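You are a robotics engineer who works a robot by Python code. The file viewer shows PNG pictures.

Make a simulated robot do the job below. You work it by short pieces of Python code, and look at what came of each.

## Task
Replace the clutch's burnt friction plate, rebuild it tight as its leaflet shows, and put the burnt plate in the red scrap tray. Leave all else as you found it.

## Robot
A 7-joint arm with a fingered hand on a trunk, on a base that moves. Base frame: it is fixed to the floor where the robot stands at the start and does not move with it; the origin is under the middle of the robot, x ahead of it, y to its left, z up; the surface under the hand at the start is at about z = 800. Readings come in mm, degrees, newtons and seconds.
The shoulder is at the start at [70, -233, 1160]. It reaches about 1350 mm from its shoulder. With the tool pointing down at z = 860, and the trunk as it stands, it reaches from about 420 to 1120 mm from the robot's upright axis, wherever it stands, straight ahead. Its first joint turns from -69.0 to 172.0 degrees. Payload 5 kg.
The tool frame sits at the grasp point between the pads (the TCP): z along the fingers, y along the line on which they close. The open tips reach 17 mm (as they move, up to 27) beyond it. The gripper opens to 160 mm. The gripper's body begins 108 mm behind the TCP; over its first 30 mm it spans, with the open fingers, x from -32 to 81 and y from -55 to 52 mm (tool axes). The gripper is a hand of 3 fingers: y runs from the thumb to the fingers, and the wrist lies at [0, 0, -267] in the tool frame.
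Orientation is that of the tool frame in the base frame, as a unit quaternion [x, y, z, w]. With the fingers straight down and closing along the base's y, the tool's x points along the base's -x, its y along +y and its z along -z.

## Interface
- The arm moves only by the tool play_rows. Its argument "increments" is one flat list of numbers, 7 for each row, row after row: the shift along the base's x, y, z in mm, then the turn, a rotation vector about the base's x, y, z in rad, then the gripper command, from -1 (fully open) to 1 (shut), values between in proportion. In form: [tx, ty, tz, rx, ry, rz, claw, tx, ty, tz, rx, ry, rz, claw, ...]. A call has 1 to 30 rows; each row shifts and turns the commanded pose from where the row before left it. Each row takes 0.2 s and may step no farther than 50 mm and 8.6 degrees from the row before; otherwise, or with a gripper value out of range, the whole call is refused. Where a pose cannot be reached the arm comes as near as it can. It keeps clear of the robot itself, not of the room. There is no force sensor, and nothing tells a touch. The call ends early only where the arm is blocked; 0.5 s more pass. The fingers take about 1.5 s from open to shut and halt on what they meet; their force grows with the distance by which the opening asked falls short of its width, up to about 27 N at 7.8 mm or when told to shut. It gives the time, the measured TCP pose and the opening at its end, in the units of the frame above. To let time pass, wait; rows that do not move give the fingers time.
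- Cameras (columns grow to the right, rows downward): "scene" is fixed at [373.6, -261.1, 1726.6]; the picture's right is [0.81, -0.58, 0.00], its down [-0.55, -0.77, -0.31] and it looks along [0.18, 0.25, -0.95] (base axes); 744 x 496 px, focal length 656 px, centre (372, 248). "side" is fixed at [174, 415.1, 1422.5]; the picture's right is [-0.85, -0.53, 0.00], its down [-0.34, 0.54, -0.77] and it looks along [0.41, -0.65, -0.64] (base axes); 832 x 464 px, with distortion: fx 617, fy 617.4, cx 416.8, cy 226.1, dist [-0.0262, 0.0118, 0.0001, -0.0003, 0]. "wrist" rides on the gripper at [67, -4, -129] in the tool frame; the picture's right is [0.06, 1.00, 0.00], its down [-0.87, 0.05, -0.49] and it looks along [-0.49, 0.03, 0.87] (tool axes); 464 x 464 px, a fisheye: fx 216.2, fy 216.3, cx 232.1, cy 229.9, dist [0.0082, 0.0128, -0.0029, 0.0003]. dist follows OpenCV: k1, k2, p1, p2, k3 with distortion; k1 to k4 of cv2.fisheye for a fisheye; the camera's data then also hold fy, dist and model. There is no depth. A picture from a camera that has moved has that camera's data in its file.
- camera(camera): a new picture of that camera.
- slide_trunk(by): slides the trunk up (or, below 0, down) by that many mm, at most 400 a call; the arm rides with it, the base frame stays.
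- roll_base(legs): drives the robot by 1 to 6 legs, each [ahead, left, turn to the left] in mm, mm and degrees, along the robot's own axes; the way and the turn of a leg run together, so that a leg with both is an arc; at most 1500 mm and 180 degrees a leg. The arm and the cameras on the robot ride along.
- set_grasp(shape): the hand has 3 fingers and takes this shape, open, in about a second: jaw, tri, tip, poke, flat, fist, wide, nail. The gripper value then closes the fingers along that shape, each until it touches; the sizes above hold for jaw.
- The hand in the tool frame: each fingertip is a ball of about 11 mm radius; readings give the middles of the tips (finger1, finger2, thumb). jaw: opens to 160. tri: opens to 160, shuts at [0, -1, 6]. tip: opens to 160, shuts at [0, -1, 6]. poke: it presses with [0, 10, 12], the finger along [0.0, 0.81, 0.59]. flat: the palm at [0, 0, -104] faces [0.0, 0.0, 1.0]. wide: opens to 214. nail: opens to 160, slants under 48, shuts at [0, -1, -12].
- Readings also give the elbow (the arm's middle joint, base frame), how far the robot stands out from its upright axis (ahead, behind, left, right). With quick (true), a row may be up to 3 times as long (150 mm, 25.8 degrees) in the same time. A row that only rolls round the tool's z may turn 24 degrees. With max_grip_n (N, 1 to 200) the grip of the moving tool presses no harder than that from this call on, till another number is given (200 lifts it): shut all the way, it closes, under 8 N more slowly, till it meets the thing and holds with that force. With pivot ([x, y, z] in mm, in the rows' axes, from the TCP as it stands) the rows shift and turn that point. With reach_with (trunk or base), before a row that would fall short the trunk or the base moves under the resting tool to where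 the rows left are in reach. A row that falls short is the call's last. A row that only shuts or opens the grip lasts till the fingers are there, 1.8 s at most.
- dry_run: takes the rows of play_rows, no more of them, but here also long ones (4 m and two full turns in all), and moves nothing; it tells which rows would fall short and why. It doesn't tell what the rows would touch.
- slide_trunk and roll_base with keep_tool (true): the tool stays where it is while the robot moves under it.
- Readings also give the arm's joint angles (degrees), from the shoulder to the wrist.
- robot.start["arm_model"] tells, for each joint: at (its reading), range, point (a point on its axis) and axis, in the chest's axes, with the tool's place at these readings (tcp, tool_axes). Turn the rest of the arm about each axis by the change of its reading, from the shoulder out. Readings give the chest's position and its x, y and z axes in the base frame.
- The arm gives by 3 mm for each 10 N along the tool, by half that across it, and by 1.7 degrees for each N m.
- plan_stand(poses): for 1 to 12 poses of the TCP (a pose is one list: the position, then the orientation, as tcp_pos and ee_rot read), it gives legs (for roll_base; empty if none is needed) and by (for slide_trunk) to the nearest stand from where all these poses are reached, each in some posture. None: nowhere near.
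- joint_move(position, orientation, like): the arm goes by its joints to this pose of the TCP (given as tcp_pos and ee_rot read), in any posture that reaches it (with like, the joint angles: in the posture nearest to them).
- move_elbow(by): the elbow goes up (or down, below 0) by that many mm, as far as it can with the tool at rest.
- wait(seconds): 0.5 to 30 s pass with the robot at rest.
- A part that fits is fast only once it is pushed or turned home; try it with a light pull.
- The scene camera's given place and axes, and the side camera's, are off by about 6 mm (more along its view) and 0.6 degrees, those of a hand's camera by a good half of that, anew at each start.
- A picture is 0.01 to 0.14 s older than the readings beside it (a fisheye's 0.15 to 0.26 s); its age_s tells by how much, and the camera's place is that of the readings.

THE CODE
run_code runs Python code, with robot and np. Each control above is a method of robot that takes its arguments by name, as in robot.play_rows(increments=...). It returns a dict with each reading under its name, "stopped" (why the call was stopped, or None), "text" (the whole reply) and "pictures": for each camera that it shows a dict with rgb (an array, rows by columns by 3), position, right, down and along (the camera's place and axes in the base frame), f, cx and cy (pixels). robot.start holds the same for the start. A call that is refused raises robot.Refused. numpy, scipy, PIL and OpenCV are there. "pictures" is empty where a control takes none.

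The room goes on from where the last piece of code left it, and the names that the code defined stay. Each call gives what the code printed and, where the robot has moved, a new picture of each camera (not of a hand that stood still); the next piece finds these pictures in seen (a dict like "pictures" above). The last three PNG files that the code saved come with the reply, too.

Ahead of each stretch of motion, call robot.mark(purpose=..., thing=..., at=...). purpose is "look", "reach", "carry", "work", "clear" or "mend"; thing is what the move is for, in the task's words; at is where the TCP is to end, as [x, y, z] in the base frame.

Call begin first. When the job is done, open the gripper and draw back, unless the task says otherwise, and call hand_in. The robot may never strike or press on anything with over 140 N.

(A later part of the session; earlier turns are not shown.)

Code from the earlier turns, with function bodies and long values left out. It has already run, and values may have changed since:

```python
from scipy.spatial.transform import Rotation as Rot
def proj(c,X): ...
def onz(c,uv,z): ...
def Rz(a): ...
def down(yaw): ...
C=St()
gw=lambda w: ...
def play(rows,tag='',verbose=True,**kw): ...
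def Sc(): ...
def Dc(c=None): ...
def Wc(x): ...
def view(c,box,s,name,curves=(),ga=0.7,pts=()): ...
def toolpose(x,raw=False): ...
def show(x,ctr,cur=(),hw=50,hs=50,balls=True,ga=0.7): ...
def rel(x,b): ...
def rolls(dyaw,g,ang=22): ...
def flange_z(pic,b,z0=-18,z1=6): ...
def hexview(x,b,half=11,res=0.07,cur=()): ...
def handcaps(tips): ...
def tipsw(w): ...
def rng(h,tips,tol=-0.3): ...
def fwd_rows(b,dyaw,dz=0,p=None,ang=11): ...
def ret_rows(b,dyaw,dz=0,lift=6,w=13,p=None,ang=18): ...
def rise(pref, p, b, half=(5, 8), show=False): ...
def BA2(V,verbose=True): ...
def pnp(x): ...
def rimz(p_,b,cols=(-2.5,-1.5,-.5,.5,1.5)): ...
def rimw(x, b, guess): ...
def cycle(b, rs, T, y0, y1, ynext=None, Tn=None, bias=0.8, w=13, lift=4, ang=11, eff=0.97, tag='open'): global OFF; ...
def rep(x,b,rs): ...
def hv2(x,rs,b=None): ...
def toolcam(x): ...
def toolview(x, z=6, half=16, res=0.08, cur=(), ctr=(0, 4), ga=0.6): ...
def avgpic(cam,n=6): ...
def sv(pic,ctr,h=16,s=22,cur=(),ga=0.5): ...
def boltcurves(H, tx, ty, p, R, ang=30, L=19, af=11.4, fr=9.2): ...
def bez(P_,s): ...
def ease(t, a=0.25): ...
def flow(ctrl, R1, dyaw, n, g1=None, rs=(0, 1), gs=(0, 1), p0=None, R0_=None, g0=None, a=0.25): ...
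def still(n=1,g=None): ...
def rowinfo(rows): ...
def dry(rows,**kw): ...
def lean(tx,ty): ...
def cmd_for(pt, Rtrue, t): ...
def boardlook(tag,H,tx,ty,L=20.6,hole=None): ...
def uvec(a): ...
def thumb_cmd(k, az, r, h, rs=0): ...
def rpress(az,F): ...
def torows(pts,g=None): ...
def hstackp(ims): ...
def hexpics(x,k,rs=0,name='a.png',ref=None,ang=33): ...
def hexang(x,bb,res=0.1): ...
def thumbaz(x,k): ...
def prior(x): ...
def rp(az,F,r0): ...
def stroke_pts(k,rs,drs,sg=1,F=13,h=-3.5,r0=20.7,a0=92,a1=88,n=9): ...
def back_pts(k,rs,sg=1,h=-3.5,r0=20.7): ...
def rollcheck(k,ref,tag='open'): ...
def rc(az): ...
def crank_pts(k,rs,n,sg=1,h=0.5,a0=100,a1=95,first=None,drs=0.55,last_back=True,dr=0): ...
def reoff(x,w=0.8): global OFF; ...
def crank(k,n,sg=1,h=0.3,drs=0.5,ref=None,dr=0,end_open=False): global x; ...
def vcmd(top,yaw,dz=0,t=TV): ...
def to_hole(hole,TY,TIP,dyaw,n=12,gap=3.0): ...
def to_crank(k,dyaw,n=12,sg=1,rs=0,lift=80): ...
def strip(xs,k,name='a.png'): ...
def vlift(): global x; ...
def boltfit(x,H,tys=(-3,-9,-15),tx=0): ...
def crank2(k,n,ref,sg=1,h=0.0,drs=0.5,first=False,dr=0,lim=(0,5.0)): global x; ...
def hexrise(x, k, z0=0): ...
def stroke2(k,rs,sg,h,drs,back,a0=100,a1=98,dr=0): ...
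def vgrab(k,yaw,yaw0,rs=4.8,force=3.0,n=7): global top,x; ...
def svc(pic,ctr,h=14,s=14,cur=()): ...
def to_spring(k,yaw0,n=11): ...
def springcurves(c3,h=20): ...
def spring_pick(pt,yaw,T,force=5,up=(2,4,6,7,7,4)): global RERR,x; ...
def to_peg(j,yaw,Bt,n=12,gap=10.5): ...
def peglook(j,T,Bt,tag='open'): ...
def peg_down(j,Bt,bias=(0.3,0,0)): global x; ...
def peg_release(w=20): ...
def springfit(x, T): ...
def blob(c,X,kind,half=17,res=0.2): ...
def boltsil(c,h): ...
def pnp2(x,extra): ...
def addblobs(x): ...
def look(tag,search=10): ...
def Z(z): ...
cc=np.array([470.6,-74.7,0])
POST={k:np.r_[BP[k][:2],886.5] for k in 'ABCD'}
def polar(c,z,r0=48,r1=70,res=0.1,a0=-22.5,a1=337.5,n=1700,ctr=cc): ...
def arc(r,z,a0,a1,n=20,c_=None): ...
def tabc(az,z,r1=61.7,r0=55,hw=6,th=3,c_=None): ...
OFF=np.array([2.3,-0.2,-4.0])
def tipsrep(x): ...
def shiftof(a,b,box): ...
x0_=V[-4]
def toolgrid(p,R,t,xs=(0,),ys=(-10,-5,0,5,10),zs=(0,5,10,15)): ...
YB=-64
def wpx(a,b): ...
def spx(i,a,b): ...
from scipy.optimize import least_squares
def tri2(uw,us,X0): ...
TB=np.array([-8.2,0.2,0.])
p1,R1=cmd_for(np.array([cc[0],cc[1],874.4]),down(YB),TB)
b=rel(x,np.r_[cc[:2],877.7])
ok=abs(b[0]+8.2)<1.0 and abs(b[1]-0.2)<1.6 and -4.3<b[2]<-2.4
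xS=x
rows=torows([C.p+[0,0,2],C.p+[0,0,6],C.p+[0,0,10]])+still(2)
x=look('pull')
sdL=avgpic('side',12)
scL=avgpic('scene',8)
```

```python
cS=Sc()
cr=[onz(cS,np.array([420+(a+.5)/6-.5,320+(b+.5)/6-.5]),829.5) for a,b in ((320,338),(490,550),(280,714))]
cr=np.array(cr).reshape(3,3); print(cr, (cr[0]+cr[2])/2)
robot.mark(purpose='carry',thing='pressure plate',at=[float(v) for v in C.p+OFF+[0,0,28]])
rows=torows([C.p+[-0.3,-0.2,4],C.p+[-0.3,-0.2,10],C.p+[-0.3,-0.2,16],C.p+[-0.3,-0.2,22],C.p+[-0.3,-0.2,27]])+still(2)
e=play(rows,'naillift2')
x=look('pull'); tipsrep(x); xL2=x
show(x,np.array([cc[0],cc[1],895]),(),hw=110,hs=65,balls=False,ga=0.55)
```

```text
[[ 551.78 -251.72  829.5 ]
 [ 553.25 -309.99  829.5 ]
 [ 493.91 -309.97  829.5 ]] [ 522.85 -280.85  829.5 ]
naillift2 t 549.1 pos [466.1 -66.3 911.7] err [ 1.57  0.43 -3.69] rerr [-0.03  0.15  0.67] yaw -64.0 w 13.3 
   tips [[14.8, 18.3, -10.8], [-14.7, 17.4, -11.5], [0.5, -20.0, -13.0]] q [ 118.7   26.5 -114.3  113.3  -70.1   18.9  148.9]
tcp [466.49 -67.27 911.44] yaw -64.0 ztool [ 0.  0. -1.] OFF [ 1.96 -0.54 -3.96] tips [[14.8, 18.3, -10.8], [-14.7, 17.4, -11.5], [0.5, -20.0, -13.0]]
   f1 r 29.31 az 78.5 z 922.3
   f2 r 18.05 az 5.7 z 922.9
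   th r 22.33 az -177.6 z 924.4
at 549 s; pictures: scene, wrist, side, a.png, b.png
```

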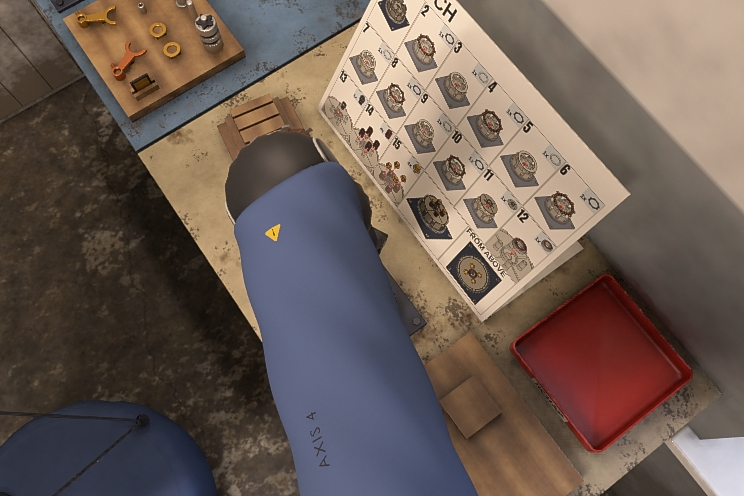

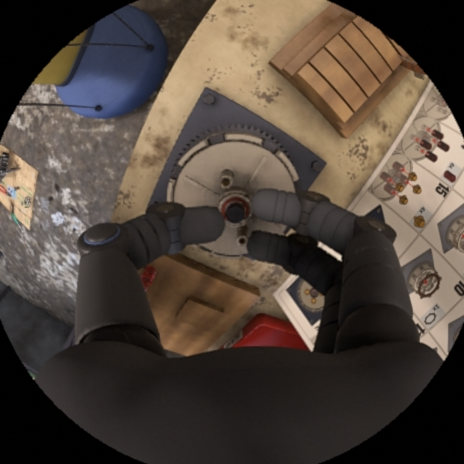

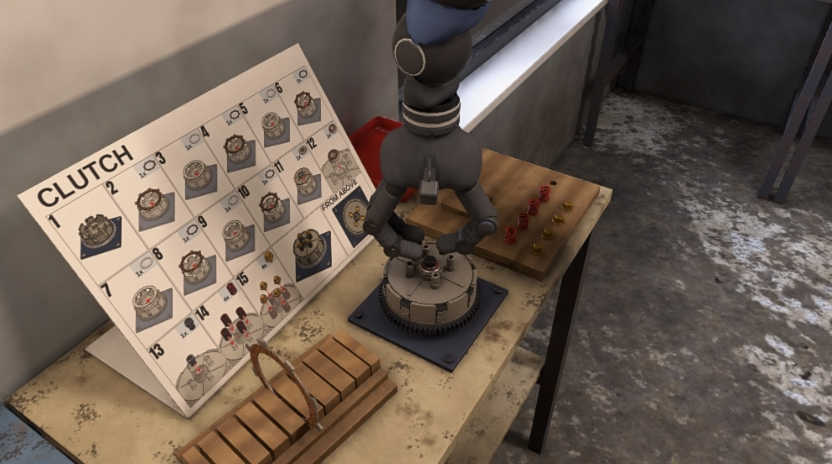

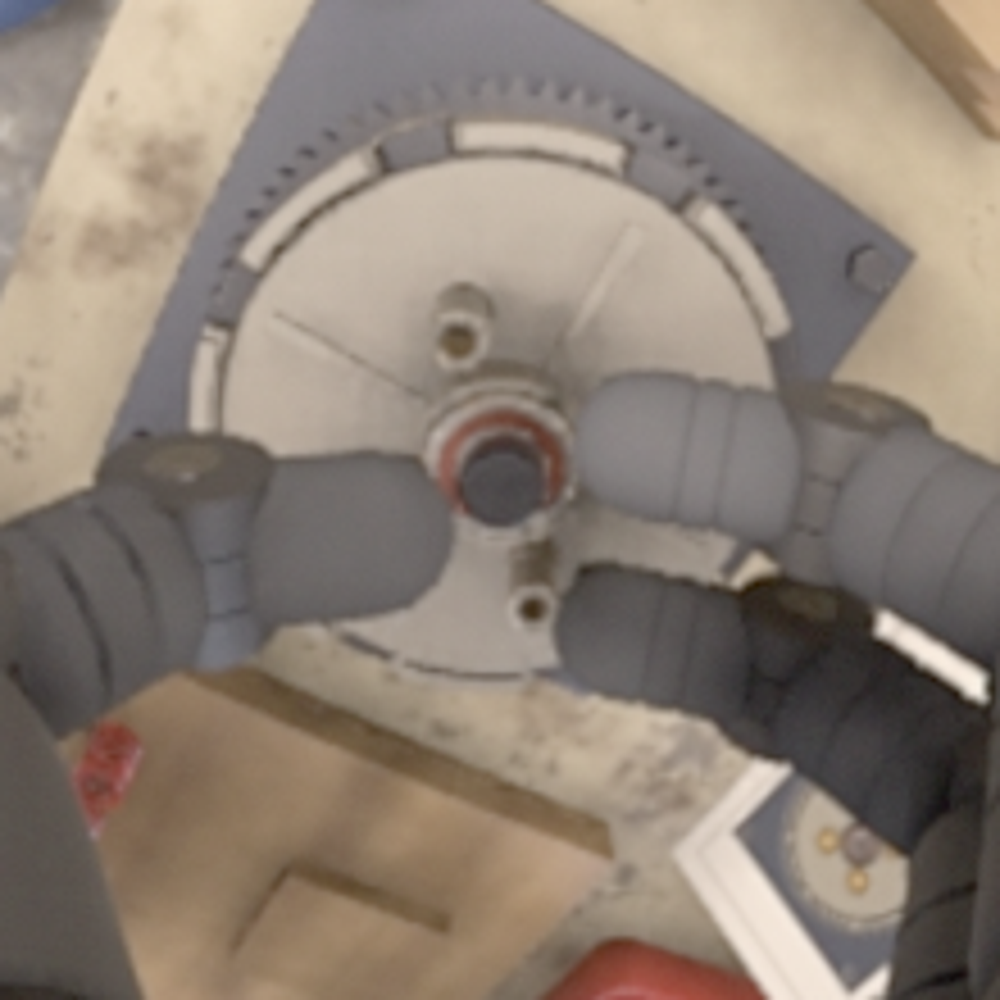

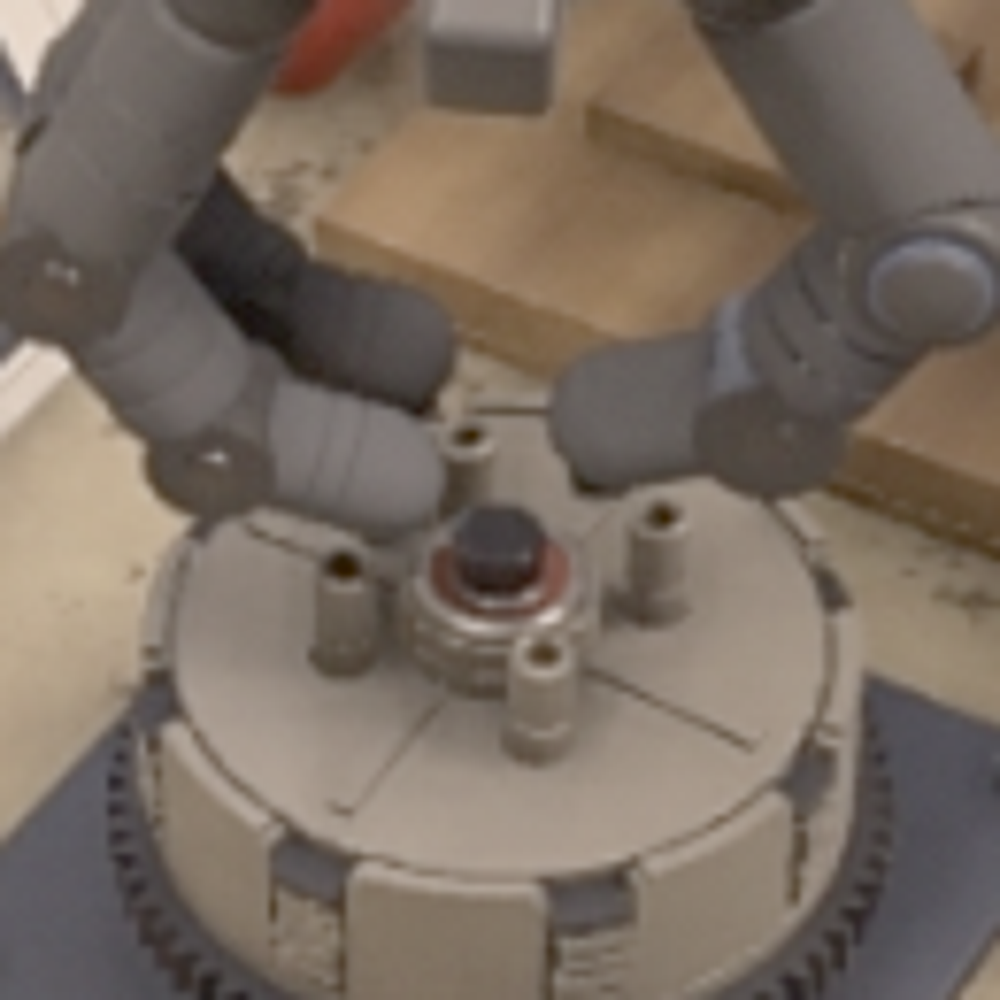

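```python
print('pusher vs start',shiftof(x0_['pics']['side']['rgb'],x['pics']['side']['rgb'],(424,256,437,268))[0].round(2))
OFF=np.array([2.3,-0.55,-3.7])
TB=np.array([-8.4,-0.2,0.])
p1,R1=cmd_for(np.array([cc[0],cc[1],866.4]),down(YB),TB)
robot.mark(purpose='mend',thing='pressure plate',at=[float(v) for v in p1+OFF])
rows=flow([p1+[0,0,35],p1],R1,0,8,gw(38),gs=(0,0.2),a=0.3)+still(2,gw(38))
e=play(rows,'naildown2',max_grip_n=200)
x=look('pull'); tipsrep(x)
for k in 'ABCD': print(k,rel(x,np.r_[POST[k][:2],886.5]).round(1))
b=rel(x,np.r_[cc[:2],877.7]); print(b.round(1))
show(x,np.array([cc[0],cc[1],880]),(),hw=70,hs=45,balls=False,ga=0.45)
```

```text
pusher vs start [-0.93  0.16]
naildown2 t 551.1 pos [467.3 -66.2 866.4] err [ 2.5   0.31 -3.7 ] rerr [-0.03  0.15  0.67] yaw -64.0 w 35.0 
   tips [[14.8, 29.5, -10.8], [-15.2, 29.3, -11.5], [-0.1, -31.4, -13.1]] q [ 115.5   26.1 -115.7  113.3  -68.3   15.2  149.2]
tcp [467.2  -67.56 866.22] yaw -64.0 ztool [ 0.  0. -1.] OFF [ 2.4  -1.05 -3.88] tips [[14.8, 29.5, -10.8], [-15.2, 29.3, -11.5], [-0.1, -31.4, -13.1]]
   f1 r 37.24 az 63.5 z 877.1
   f2 r 30.24 az 12.0 z 877.7
   th r 32.31 az -167.9 z 879.2
A [  0.7  25.3 -20.2]
B [ 17.5  -8.4 -20.2]
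C [-33.    8.4 -20.4]
D [-16.6 -25.4 -20.4]
[ -7.9  -0.  -11.5]
at 551 s; pictures: scene, wrist, side, a.png, b.png
```

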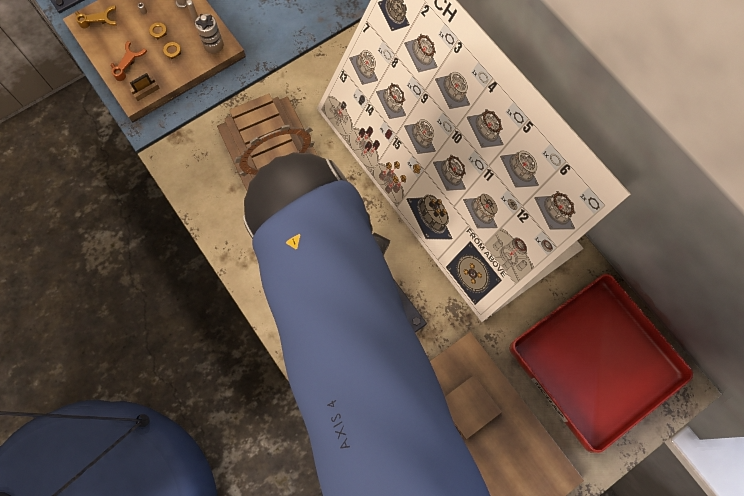

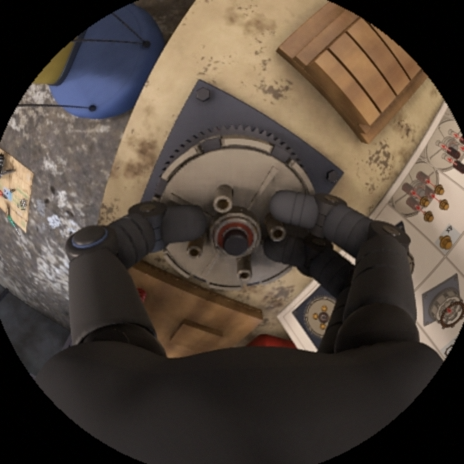

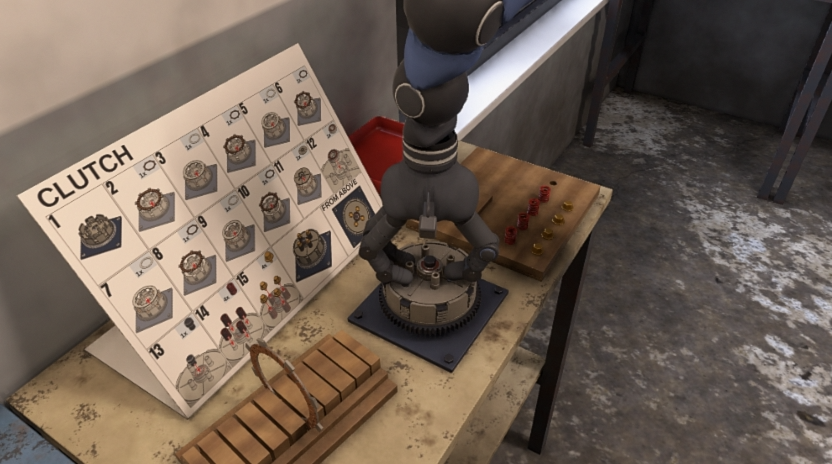

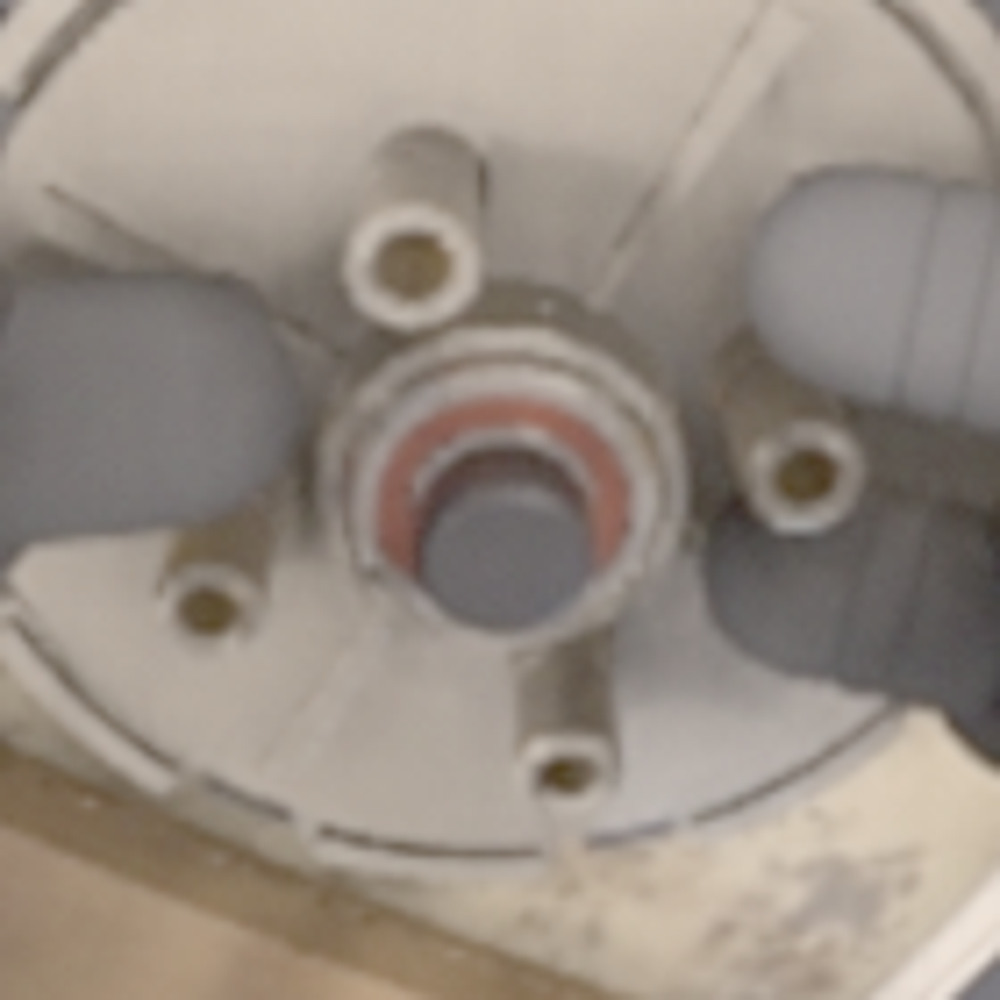

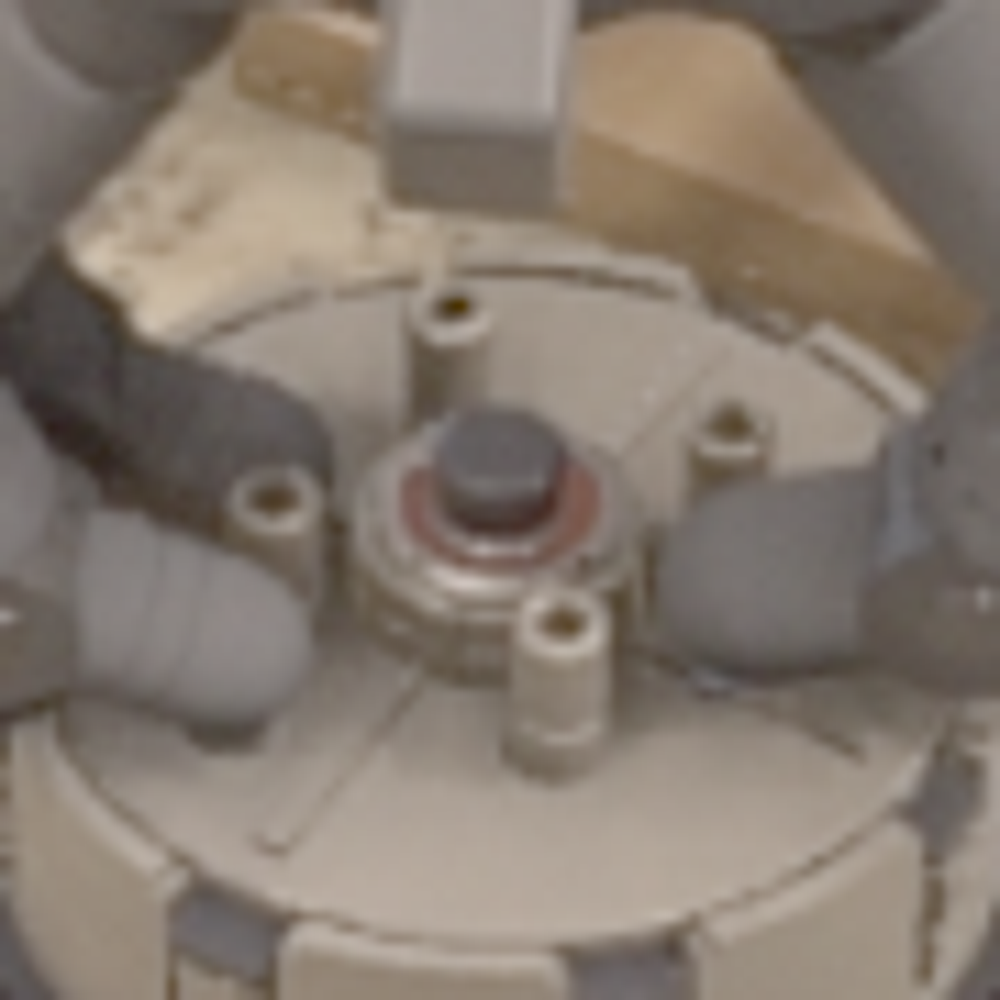

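```python
p,R=toolpose(x); OFF=np.array([2.4,-0.8,-3.8])
dp=R@np.array([0.4,0,0])+[0,0,-1.4]
robot.mark(purpose='reach',thing='pressure plate',at=[float(v) for v in C.p+OFF+dp])
e=play(torows([C.p+dp])+still(1)+still(1,gw(16))+still(2,gw(16)),'ballshut',max_grip_n=22)
x=look('pull'); tipsrep(x); print(rel(x,np.r_[cc[:2],877.7]).round(1)); xS=x
print('pusher vs start',shiftof(x0_['pics']['side']['rgb'],x['pics']['side']['rgb'],(424,256,437,268))[0].round(2))
show(x,np.array([cc[0],cc[1],880]),(),hw=70,hs=45,balls=False,ga=0.45)
```

```text
ballshut t 552.6 pos [464.9 -66.7 865. ] err [ 0.28 -0.55 -3.7 ] rerr [-0.03  0.15  0.67] yaw -64.0 w 22.8 
   tips [[15.7, 11.9, -16.2], [-14.9, 24.4, -12.4], [0.5, -23.8, -13.8]] q [ 115.4   26.1 -115.7  113.5  -68.3   15.   149.3]
tcp [466.22 -67.19 864.89] yaw -64.0 ztool [ 0.  0. -1.] OFF [ 1.6  -1.03 -3.81] tips [[15.7, 11.9, -16.2], [-14.9, 24.4, -12.4], [0.5, -23.8, -13.8]]
   f1 r 26.78 az 91.2 z 881.2
   f2 r 24.53 az 11.2 z 877.3
   th r 26.13 az -174.5 z 878.6
[ -8.6   0.7 -12.8]
pusher vs start [-0.44  0.16]
at 553 s; pictures: scene, wrist, side, a.png, b.png
```

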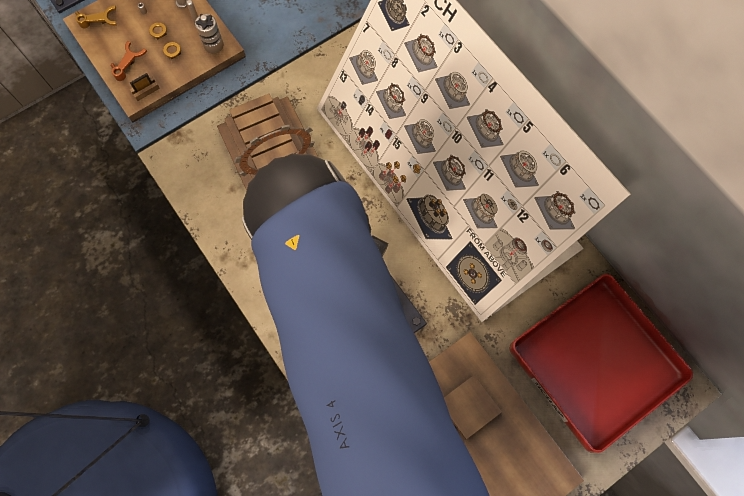

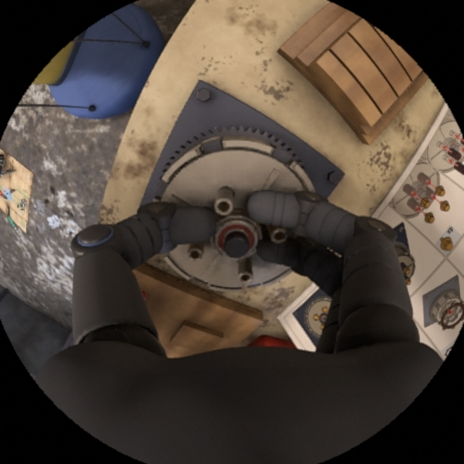

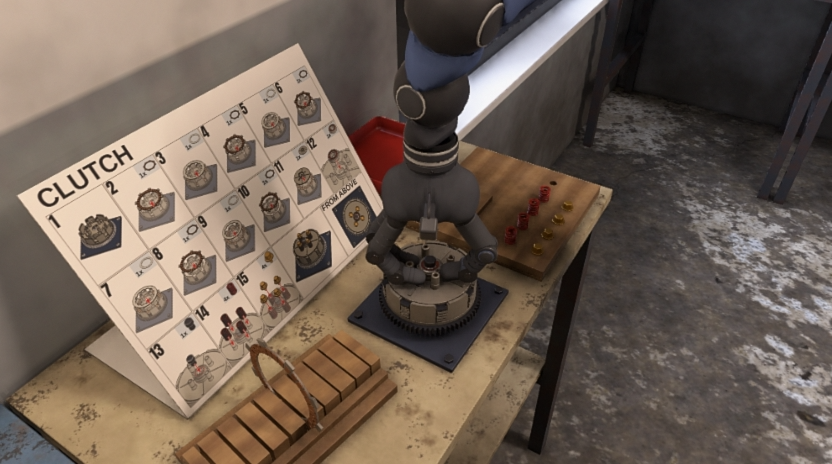

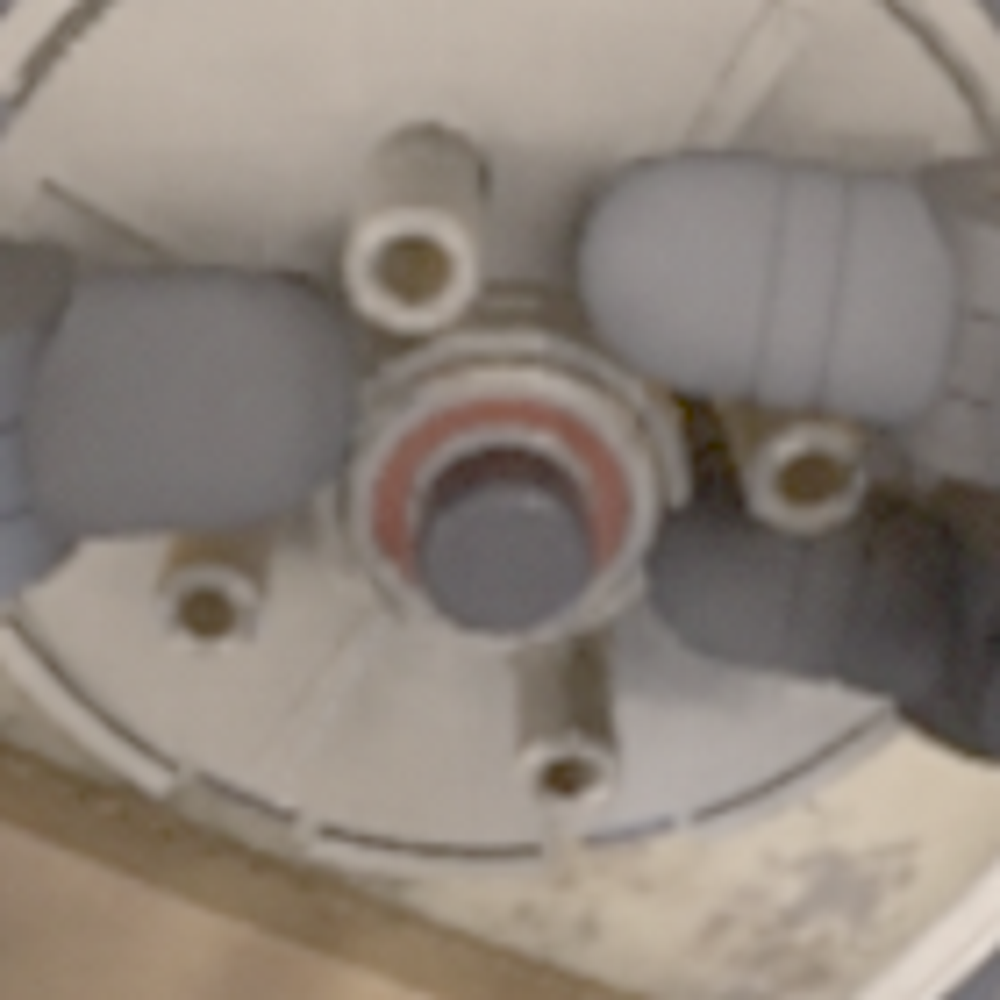

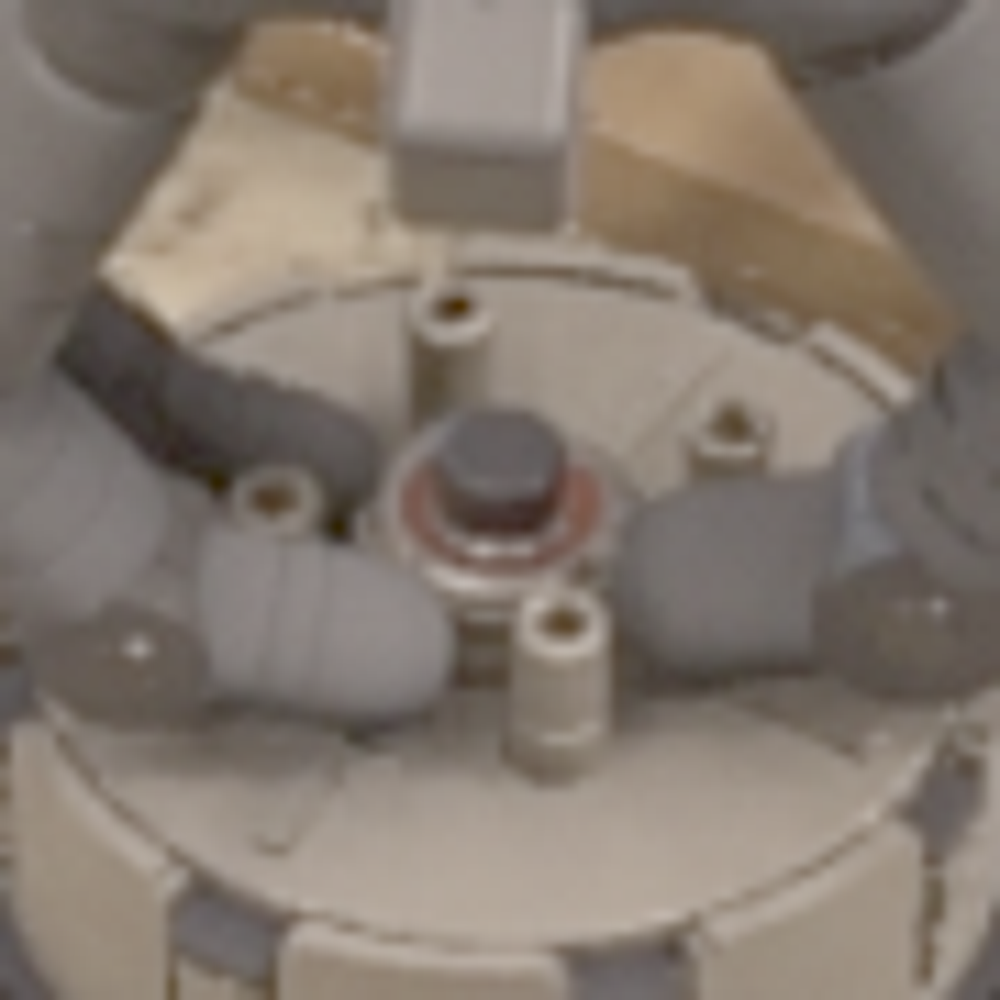

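```python
p,R=toolpose(x); s=R@np.array([0,-1.3,0])
robot.mark(purpose='carry',thing='pressure plate',at=[float(v) for v in C.p+OFF+s+[0,0,14]])
rows=torows([C.p+s*0.6+[0,0,2],C.p+s+[0,0,6],C.p+s+[0,0,10.5],C.p+s+[0,0,14]])+still(2)
e=play(rows,'balllift')
x=look('pull'); tipsrep(x); xL=x
def slip(a,b):
    for nm,box in (('pusher',(224,222,252,254)),('rimrib',(255,160,285,190))):
        print(nm,shiftof(a['pics']['wrist']['rgb'],b['pics']['wrist']['rgb'],box)[0].round(2),end='; ')
    print()
slip(xS,x)
print('pusher side',shiftof(xS['pics']['side']['rgb'],x['pics']['side']['rgb'],(424,256,437,268))[0].round(2),'cuff',shiftof(xS['pics']['side']['rgb'],x['pics']['side']['rgb'],(412,143,450,167))[0].round(2))
show(x,np.array([cc[0],cc[1],885]),(),hw=110,hs=60,balls=False,ga=0.55)
```

```text
balllift t 554.3 pos [464.3 -67.5 878.7] err [ 0.85 -0.78 -4.  ] rerr [-0.03  0.15  0.67] yaw -64.0 w 19.2 
   tips [[14.9, 14.2, -13.6], [-15.3, 24.4, -9.9], [0.0, -24.7, -12.7]] q [ 116.2   26.4 -115.   113.6  -69.    16.1  149.3]
tcp [465.19 -67.46 878.39] yaw -64.0 ztool [ 0.  0. -1.] OFF [ 1.73 -0.73 -4.31] tips [[14.9, 14.2, -13.6], [-15.3, 24.4, -9.9], [0.0, -24.7, -12.7]]
   f1 r 26.82 az 88.3 z 892.1
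   f2 r 23.58 az 10.1 z 888.3
   th r 27.86 az -172.5 z 891.0
pusher [-0.05 -1.69]; rimrib [ 0.37 -0.94]; 
pusher side [ 0.79 -6.37] cuff [  0.85 -11.11]
at 554 s; pictures: scene, wrist, side, a.png, b.png
```

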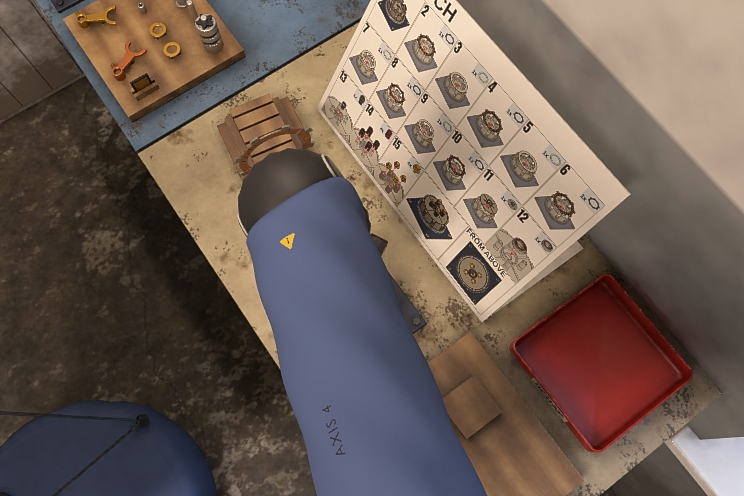

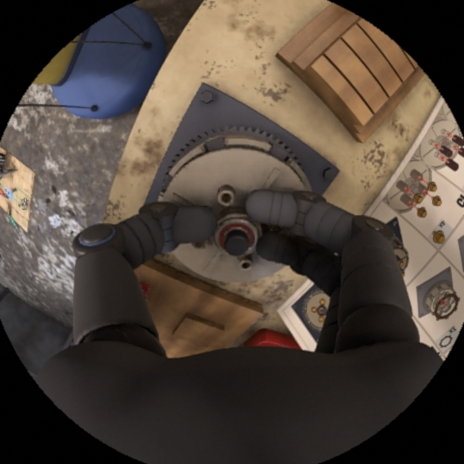

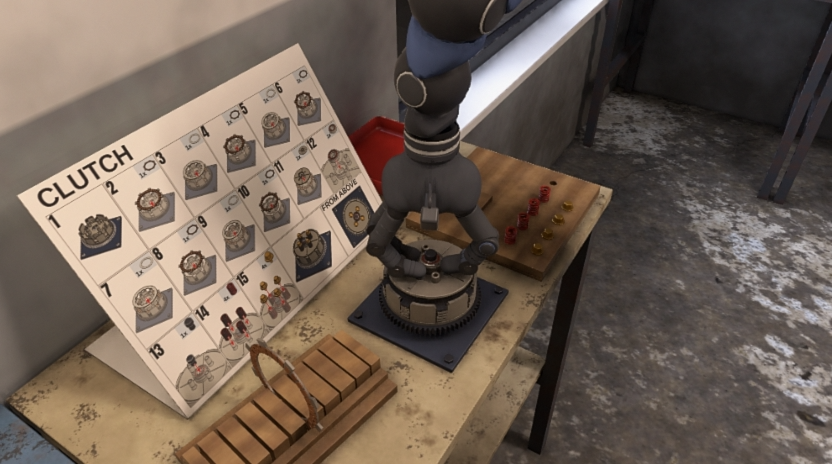

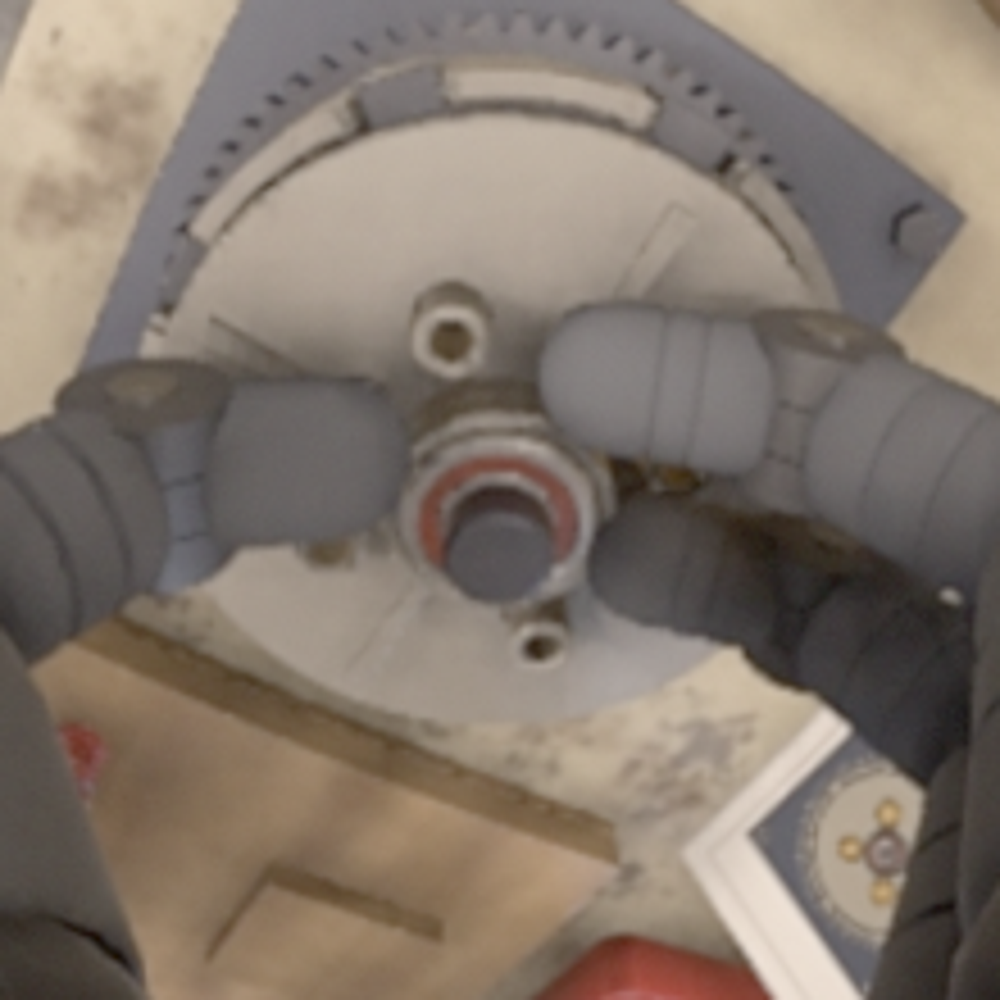

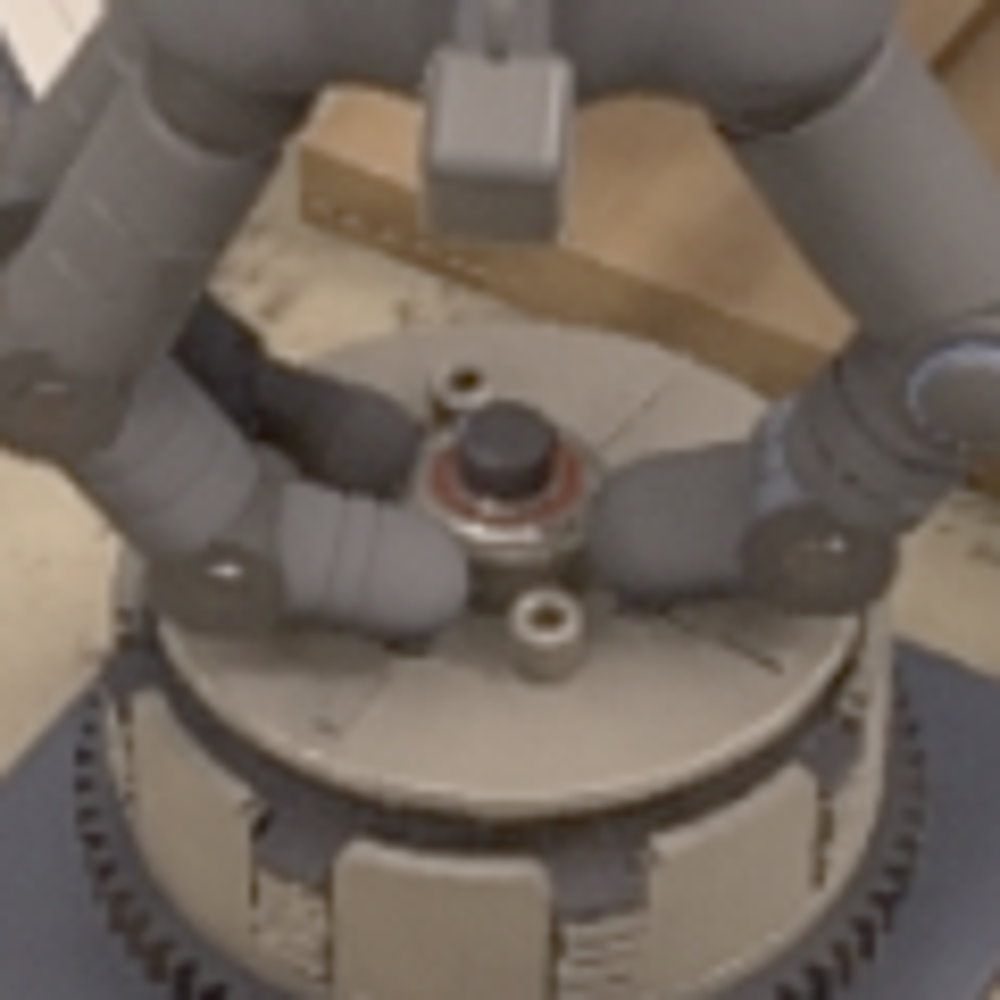

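```python
p,R=toolpose(x); s=R@np.array([0,0.2,0])
robot.mark(purpose='carry',thing='pressure plate',at=[float(v) for v in C.p+OFF+s+[0,0,23]])
rows=torows([C.p+s+[0,0,h] for h in (3,8,13,18,23)])+still(2)
e=play(rows,'balllift2')
x=look('pull'); tipsrep(x); xL2=x
slip(xL,x)
show(x,np.array([cc[0],cc[1],900]),(),hw=110,hs=65,balls=False,ga=0.55)
```

```text
balllift2 t 555.8 pos [464.5 -68.1 901.2] err [ 0.87 -1.47 -4.5 ] rerr [0.06 0.08 0.67] yaw -64.0 w 18.7 
   tips [[14.9, 14.2, -13.6], [-15.4, 23.2, -10.4], [0.5, -24.5, -11.9]] q [ 118.    26.5 -114.6  113.6  -69.6   18.1  149.1]
tcp [465.65 -68.3  901.41] yaw -64.1 ztool [ 0.  0. -1.] OFF [ 2.02 -1.67 -4.29] tips [[14.9, 14.2, -13.6], [-15.4, 23.2, -10.4], [0.5, -24.5, -11.9]]
   f1 r 25.99 az 87.1 z 915.1
   f2 r 22.80 az 6.7 z 911.8
   th r 27.48 az -171.8 z 913.3
pusher [-3.14 -3.01]; rimrib [-2.97  0.23];
at 556 s; pictures: scene, wrist, side, a.png, b.png
```

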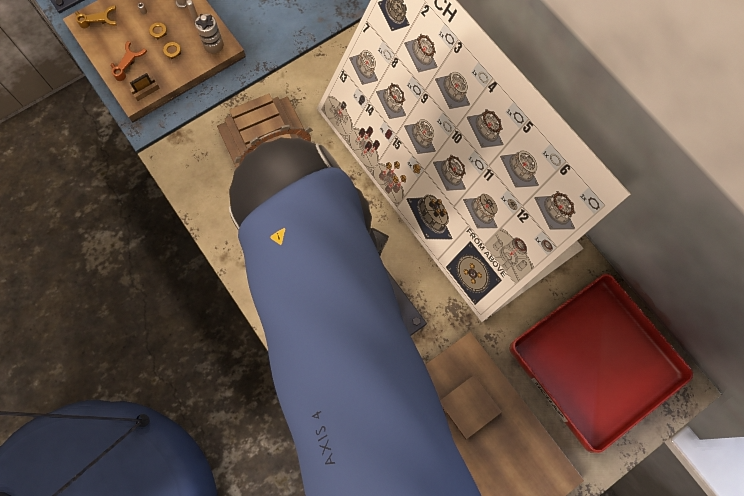

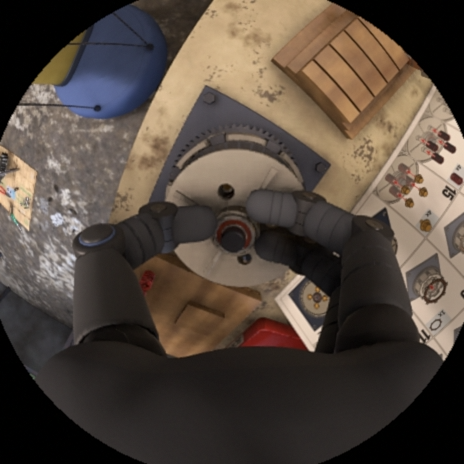

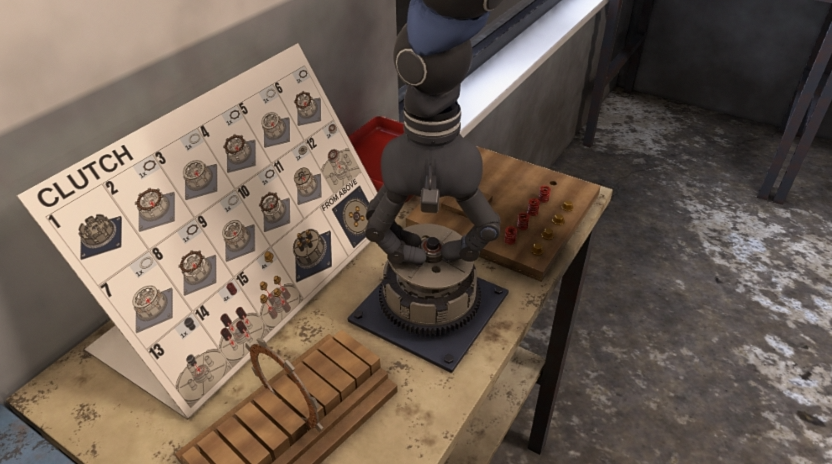

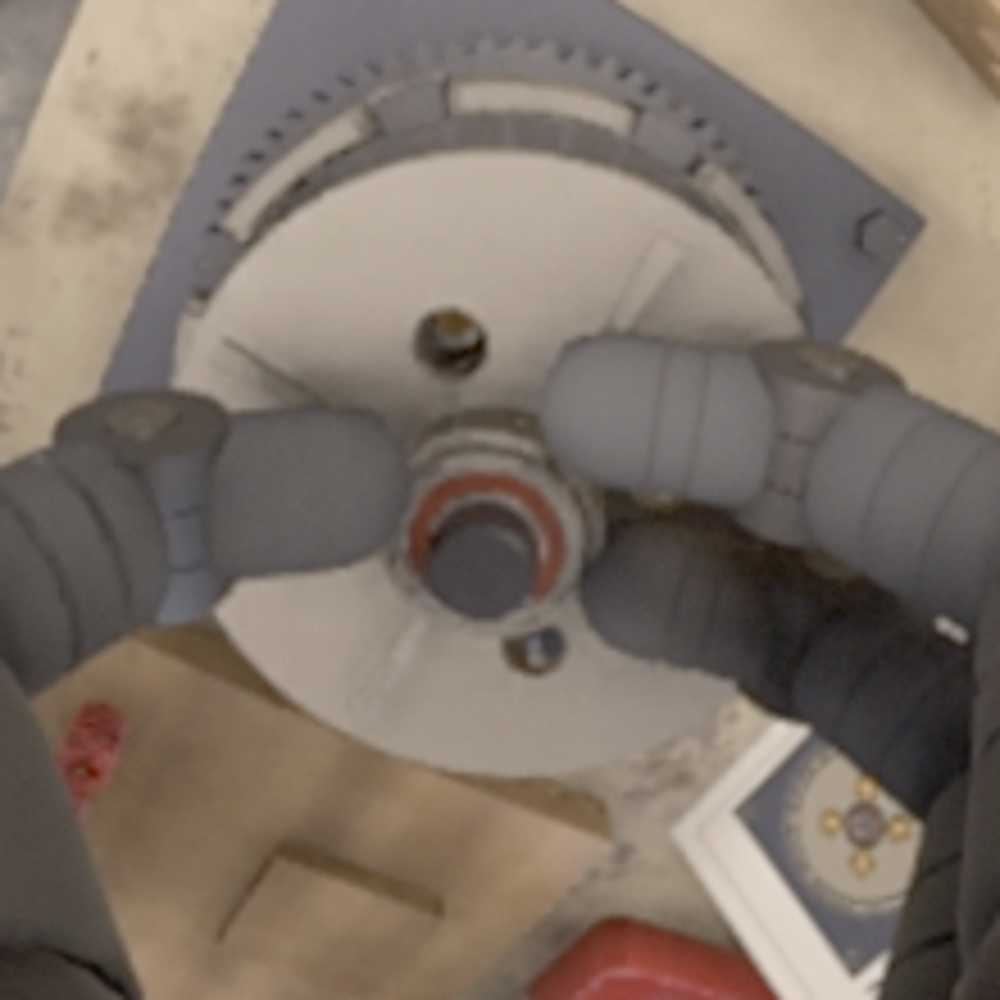

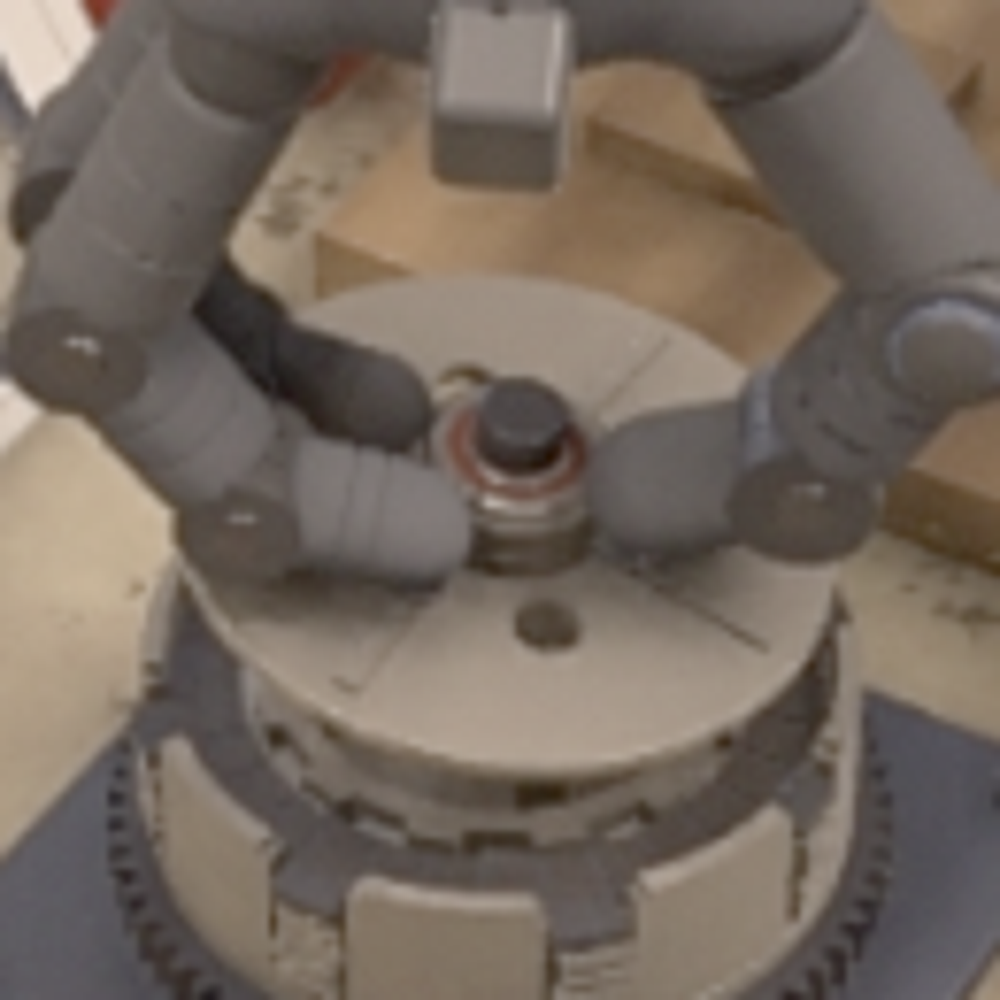

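```python
def plate_model(q):
    Rp=Rot.from_rotvec(np.radians([q[3],q[4],0])).as_matrix()@Rz(q[5]); return np.array(q[:3]),Rp
def pc(q,r,z=0,c0=(0,0),a0=0,a1=360,n=73):
    o,Rp=plate_model(q); a=np.radians(np.linspace(a0,a1,n))
    return o+np.c_[c0[0]+r*np.cos(a),c0[1]+r*np.sin(a),np.full(n,z)]@Rp.T
HO=[26.7*uvec(a)[:2] for a in (45,135,-45,-135)]
def plate_curves(q):
    o,Rp=plate_model(q)
    cu=[pc(q,54.7),pc(q,7,21.3),pc(q,14,13.3)]+[pc(q,6,0,h) for h in HO]
    for a in (0,90,180,270): cu.append(o+np.array([17*uvec(a)+[0,0,1.5],47*uvec(a)+[0,0,1.5]])@Rp.T)
    return cu
def crop_px(c,ctr,h,a,b):
    u=proj(c,ctr)[0].round().astype(int); s=500/h
    return np.array([u[0]-h+(a+.5)/s-.5,u[1]-h+(b+.5)/s-.5])
def fitplate(obs,q0):
    # obs: (cam, kind, pixel); kind 'rim' or a model point
    def f(q):
        o,Rp=plate_model(q); res=[]
        for c_,k,uv in obs:
            if isinstance(k,str):
                U=proj(c_,pc(q,54.7,n=721)); res.append(np.linalg.norm(U-uv,axis=1).min())
            else: res+=list(proj(c_,o+Rp@np.array(k,float))[0]-uv)
        return np.array(res)
    s=least_squares(f,q0,diff_step=1e-3,x_scale=1.0); return s.x,s.fun
c=Wc(x); d=Dc(x['pics']['side']); ctr=np.array([cc[0],cc[1],900])
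W_=lambda a,b:crop_px(c,ctr,110,a,b); S_=lambda a,b:crop_px(d,ctr,65,a,b)
obs=[(c,'rim',W_(*t)) for t in ((490,148),(300,190),(190,320),(700,205),(790,310),(260,680),(400,757),(520,777),(660,745))]
obs+=[(d,'rim',S_(*t)) for t in ((500,274),(350,293),(660,305),(200,590),(300,700),(560,768),(720,725),(825,620))]
obs+=[(c,(*HO[1],0),W_(452,343)),(d,(*HO[1],0),S_(548,625)),(c,(*HO[2],0),W_(535,648)),(c,(0,0,21.3),W_(481,570)),(d,(0,0,21.3),S_(524,412))]
def fitplate(obs,q0):
    q0=np.array(q0,float)
    def f(dq):
        q=q0+dq-10; o,Rp=plate_model(q); res=[]
        for c_,k,uv in obs:
            if isinstance(k,str):
                U=proj(c_,pc(q,54.7,n=181)); i=np.linalg.norm(U[:-1]-uv,axis=1).argmin(); t=U[i+1]-U[i-1 if i else -2]; t/=np.linalg.norm(t); res.append(t[0]*(uv-U[i])[1]-t[1]*(uv-U[i])[0])
            else: res+=list(proj(c_,o+Rp@np.array(k,float))[0]-uv)
        return np.array(res)
    s=least_squares(f,np.full(6,10.),diff_step=1e-3); return q0+s.x-10,s.fun
q,res=fitplate(obs,[cc[0],cc[1],900,0,0,0]); print(q.round(2),res.round(1))
o,Rp=plate_model(q); p,R=toolpose(x); print('in tool',rel(x,o).round(1),(R.T@Rp[:,2]).round(3),'lowest',pc(q,54.7,-5)[:,2].min())
show(x,ctr,plate_curves(q),hw=110,hs=65,balls=False,ga=0.55)
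```

```text
[469.97 -76.15 898.6   -1.52  -6.71  -0.9 ] [-1.   1.8  0.3  0.9 -0.7  0.3 -0.6  0.2  0.5 -0.7 -0.6  0.2  0.1  0.8  1.   0.8  0.5 -0.9 -0.7 -0.1 -0.1 -1.  -0.7 -0.  -1.3 -0.3  0. ]
in tool [-9.   0.4  2.8] [ 0.08 -0.09 -0.99] lowest 887.0837036734957
at 556 s; pictures: a.png, b.png
```

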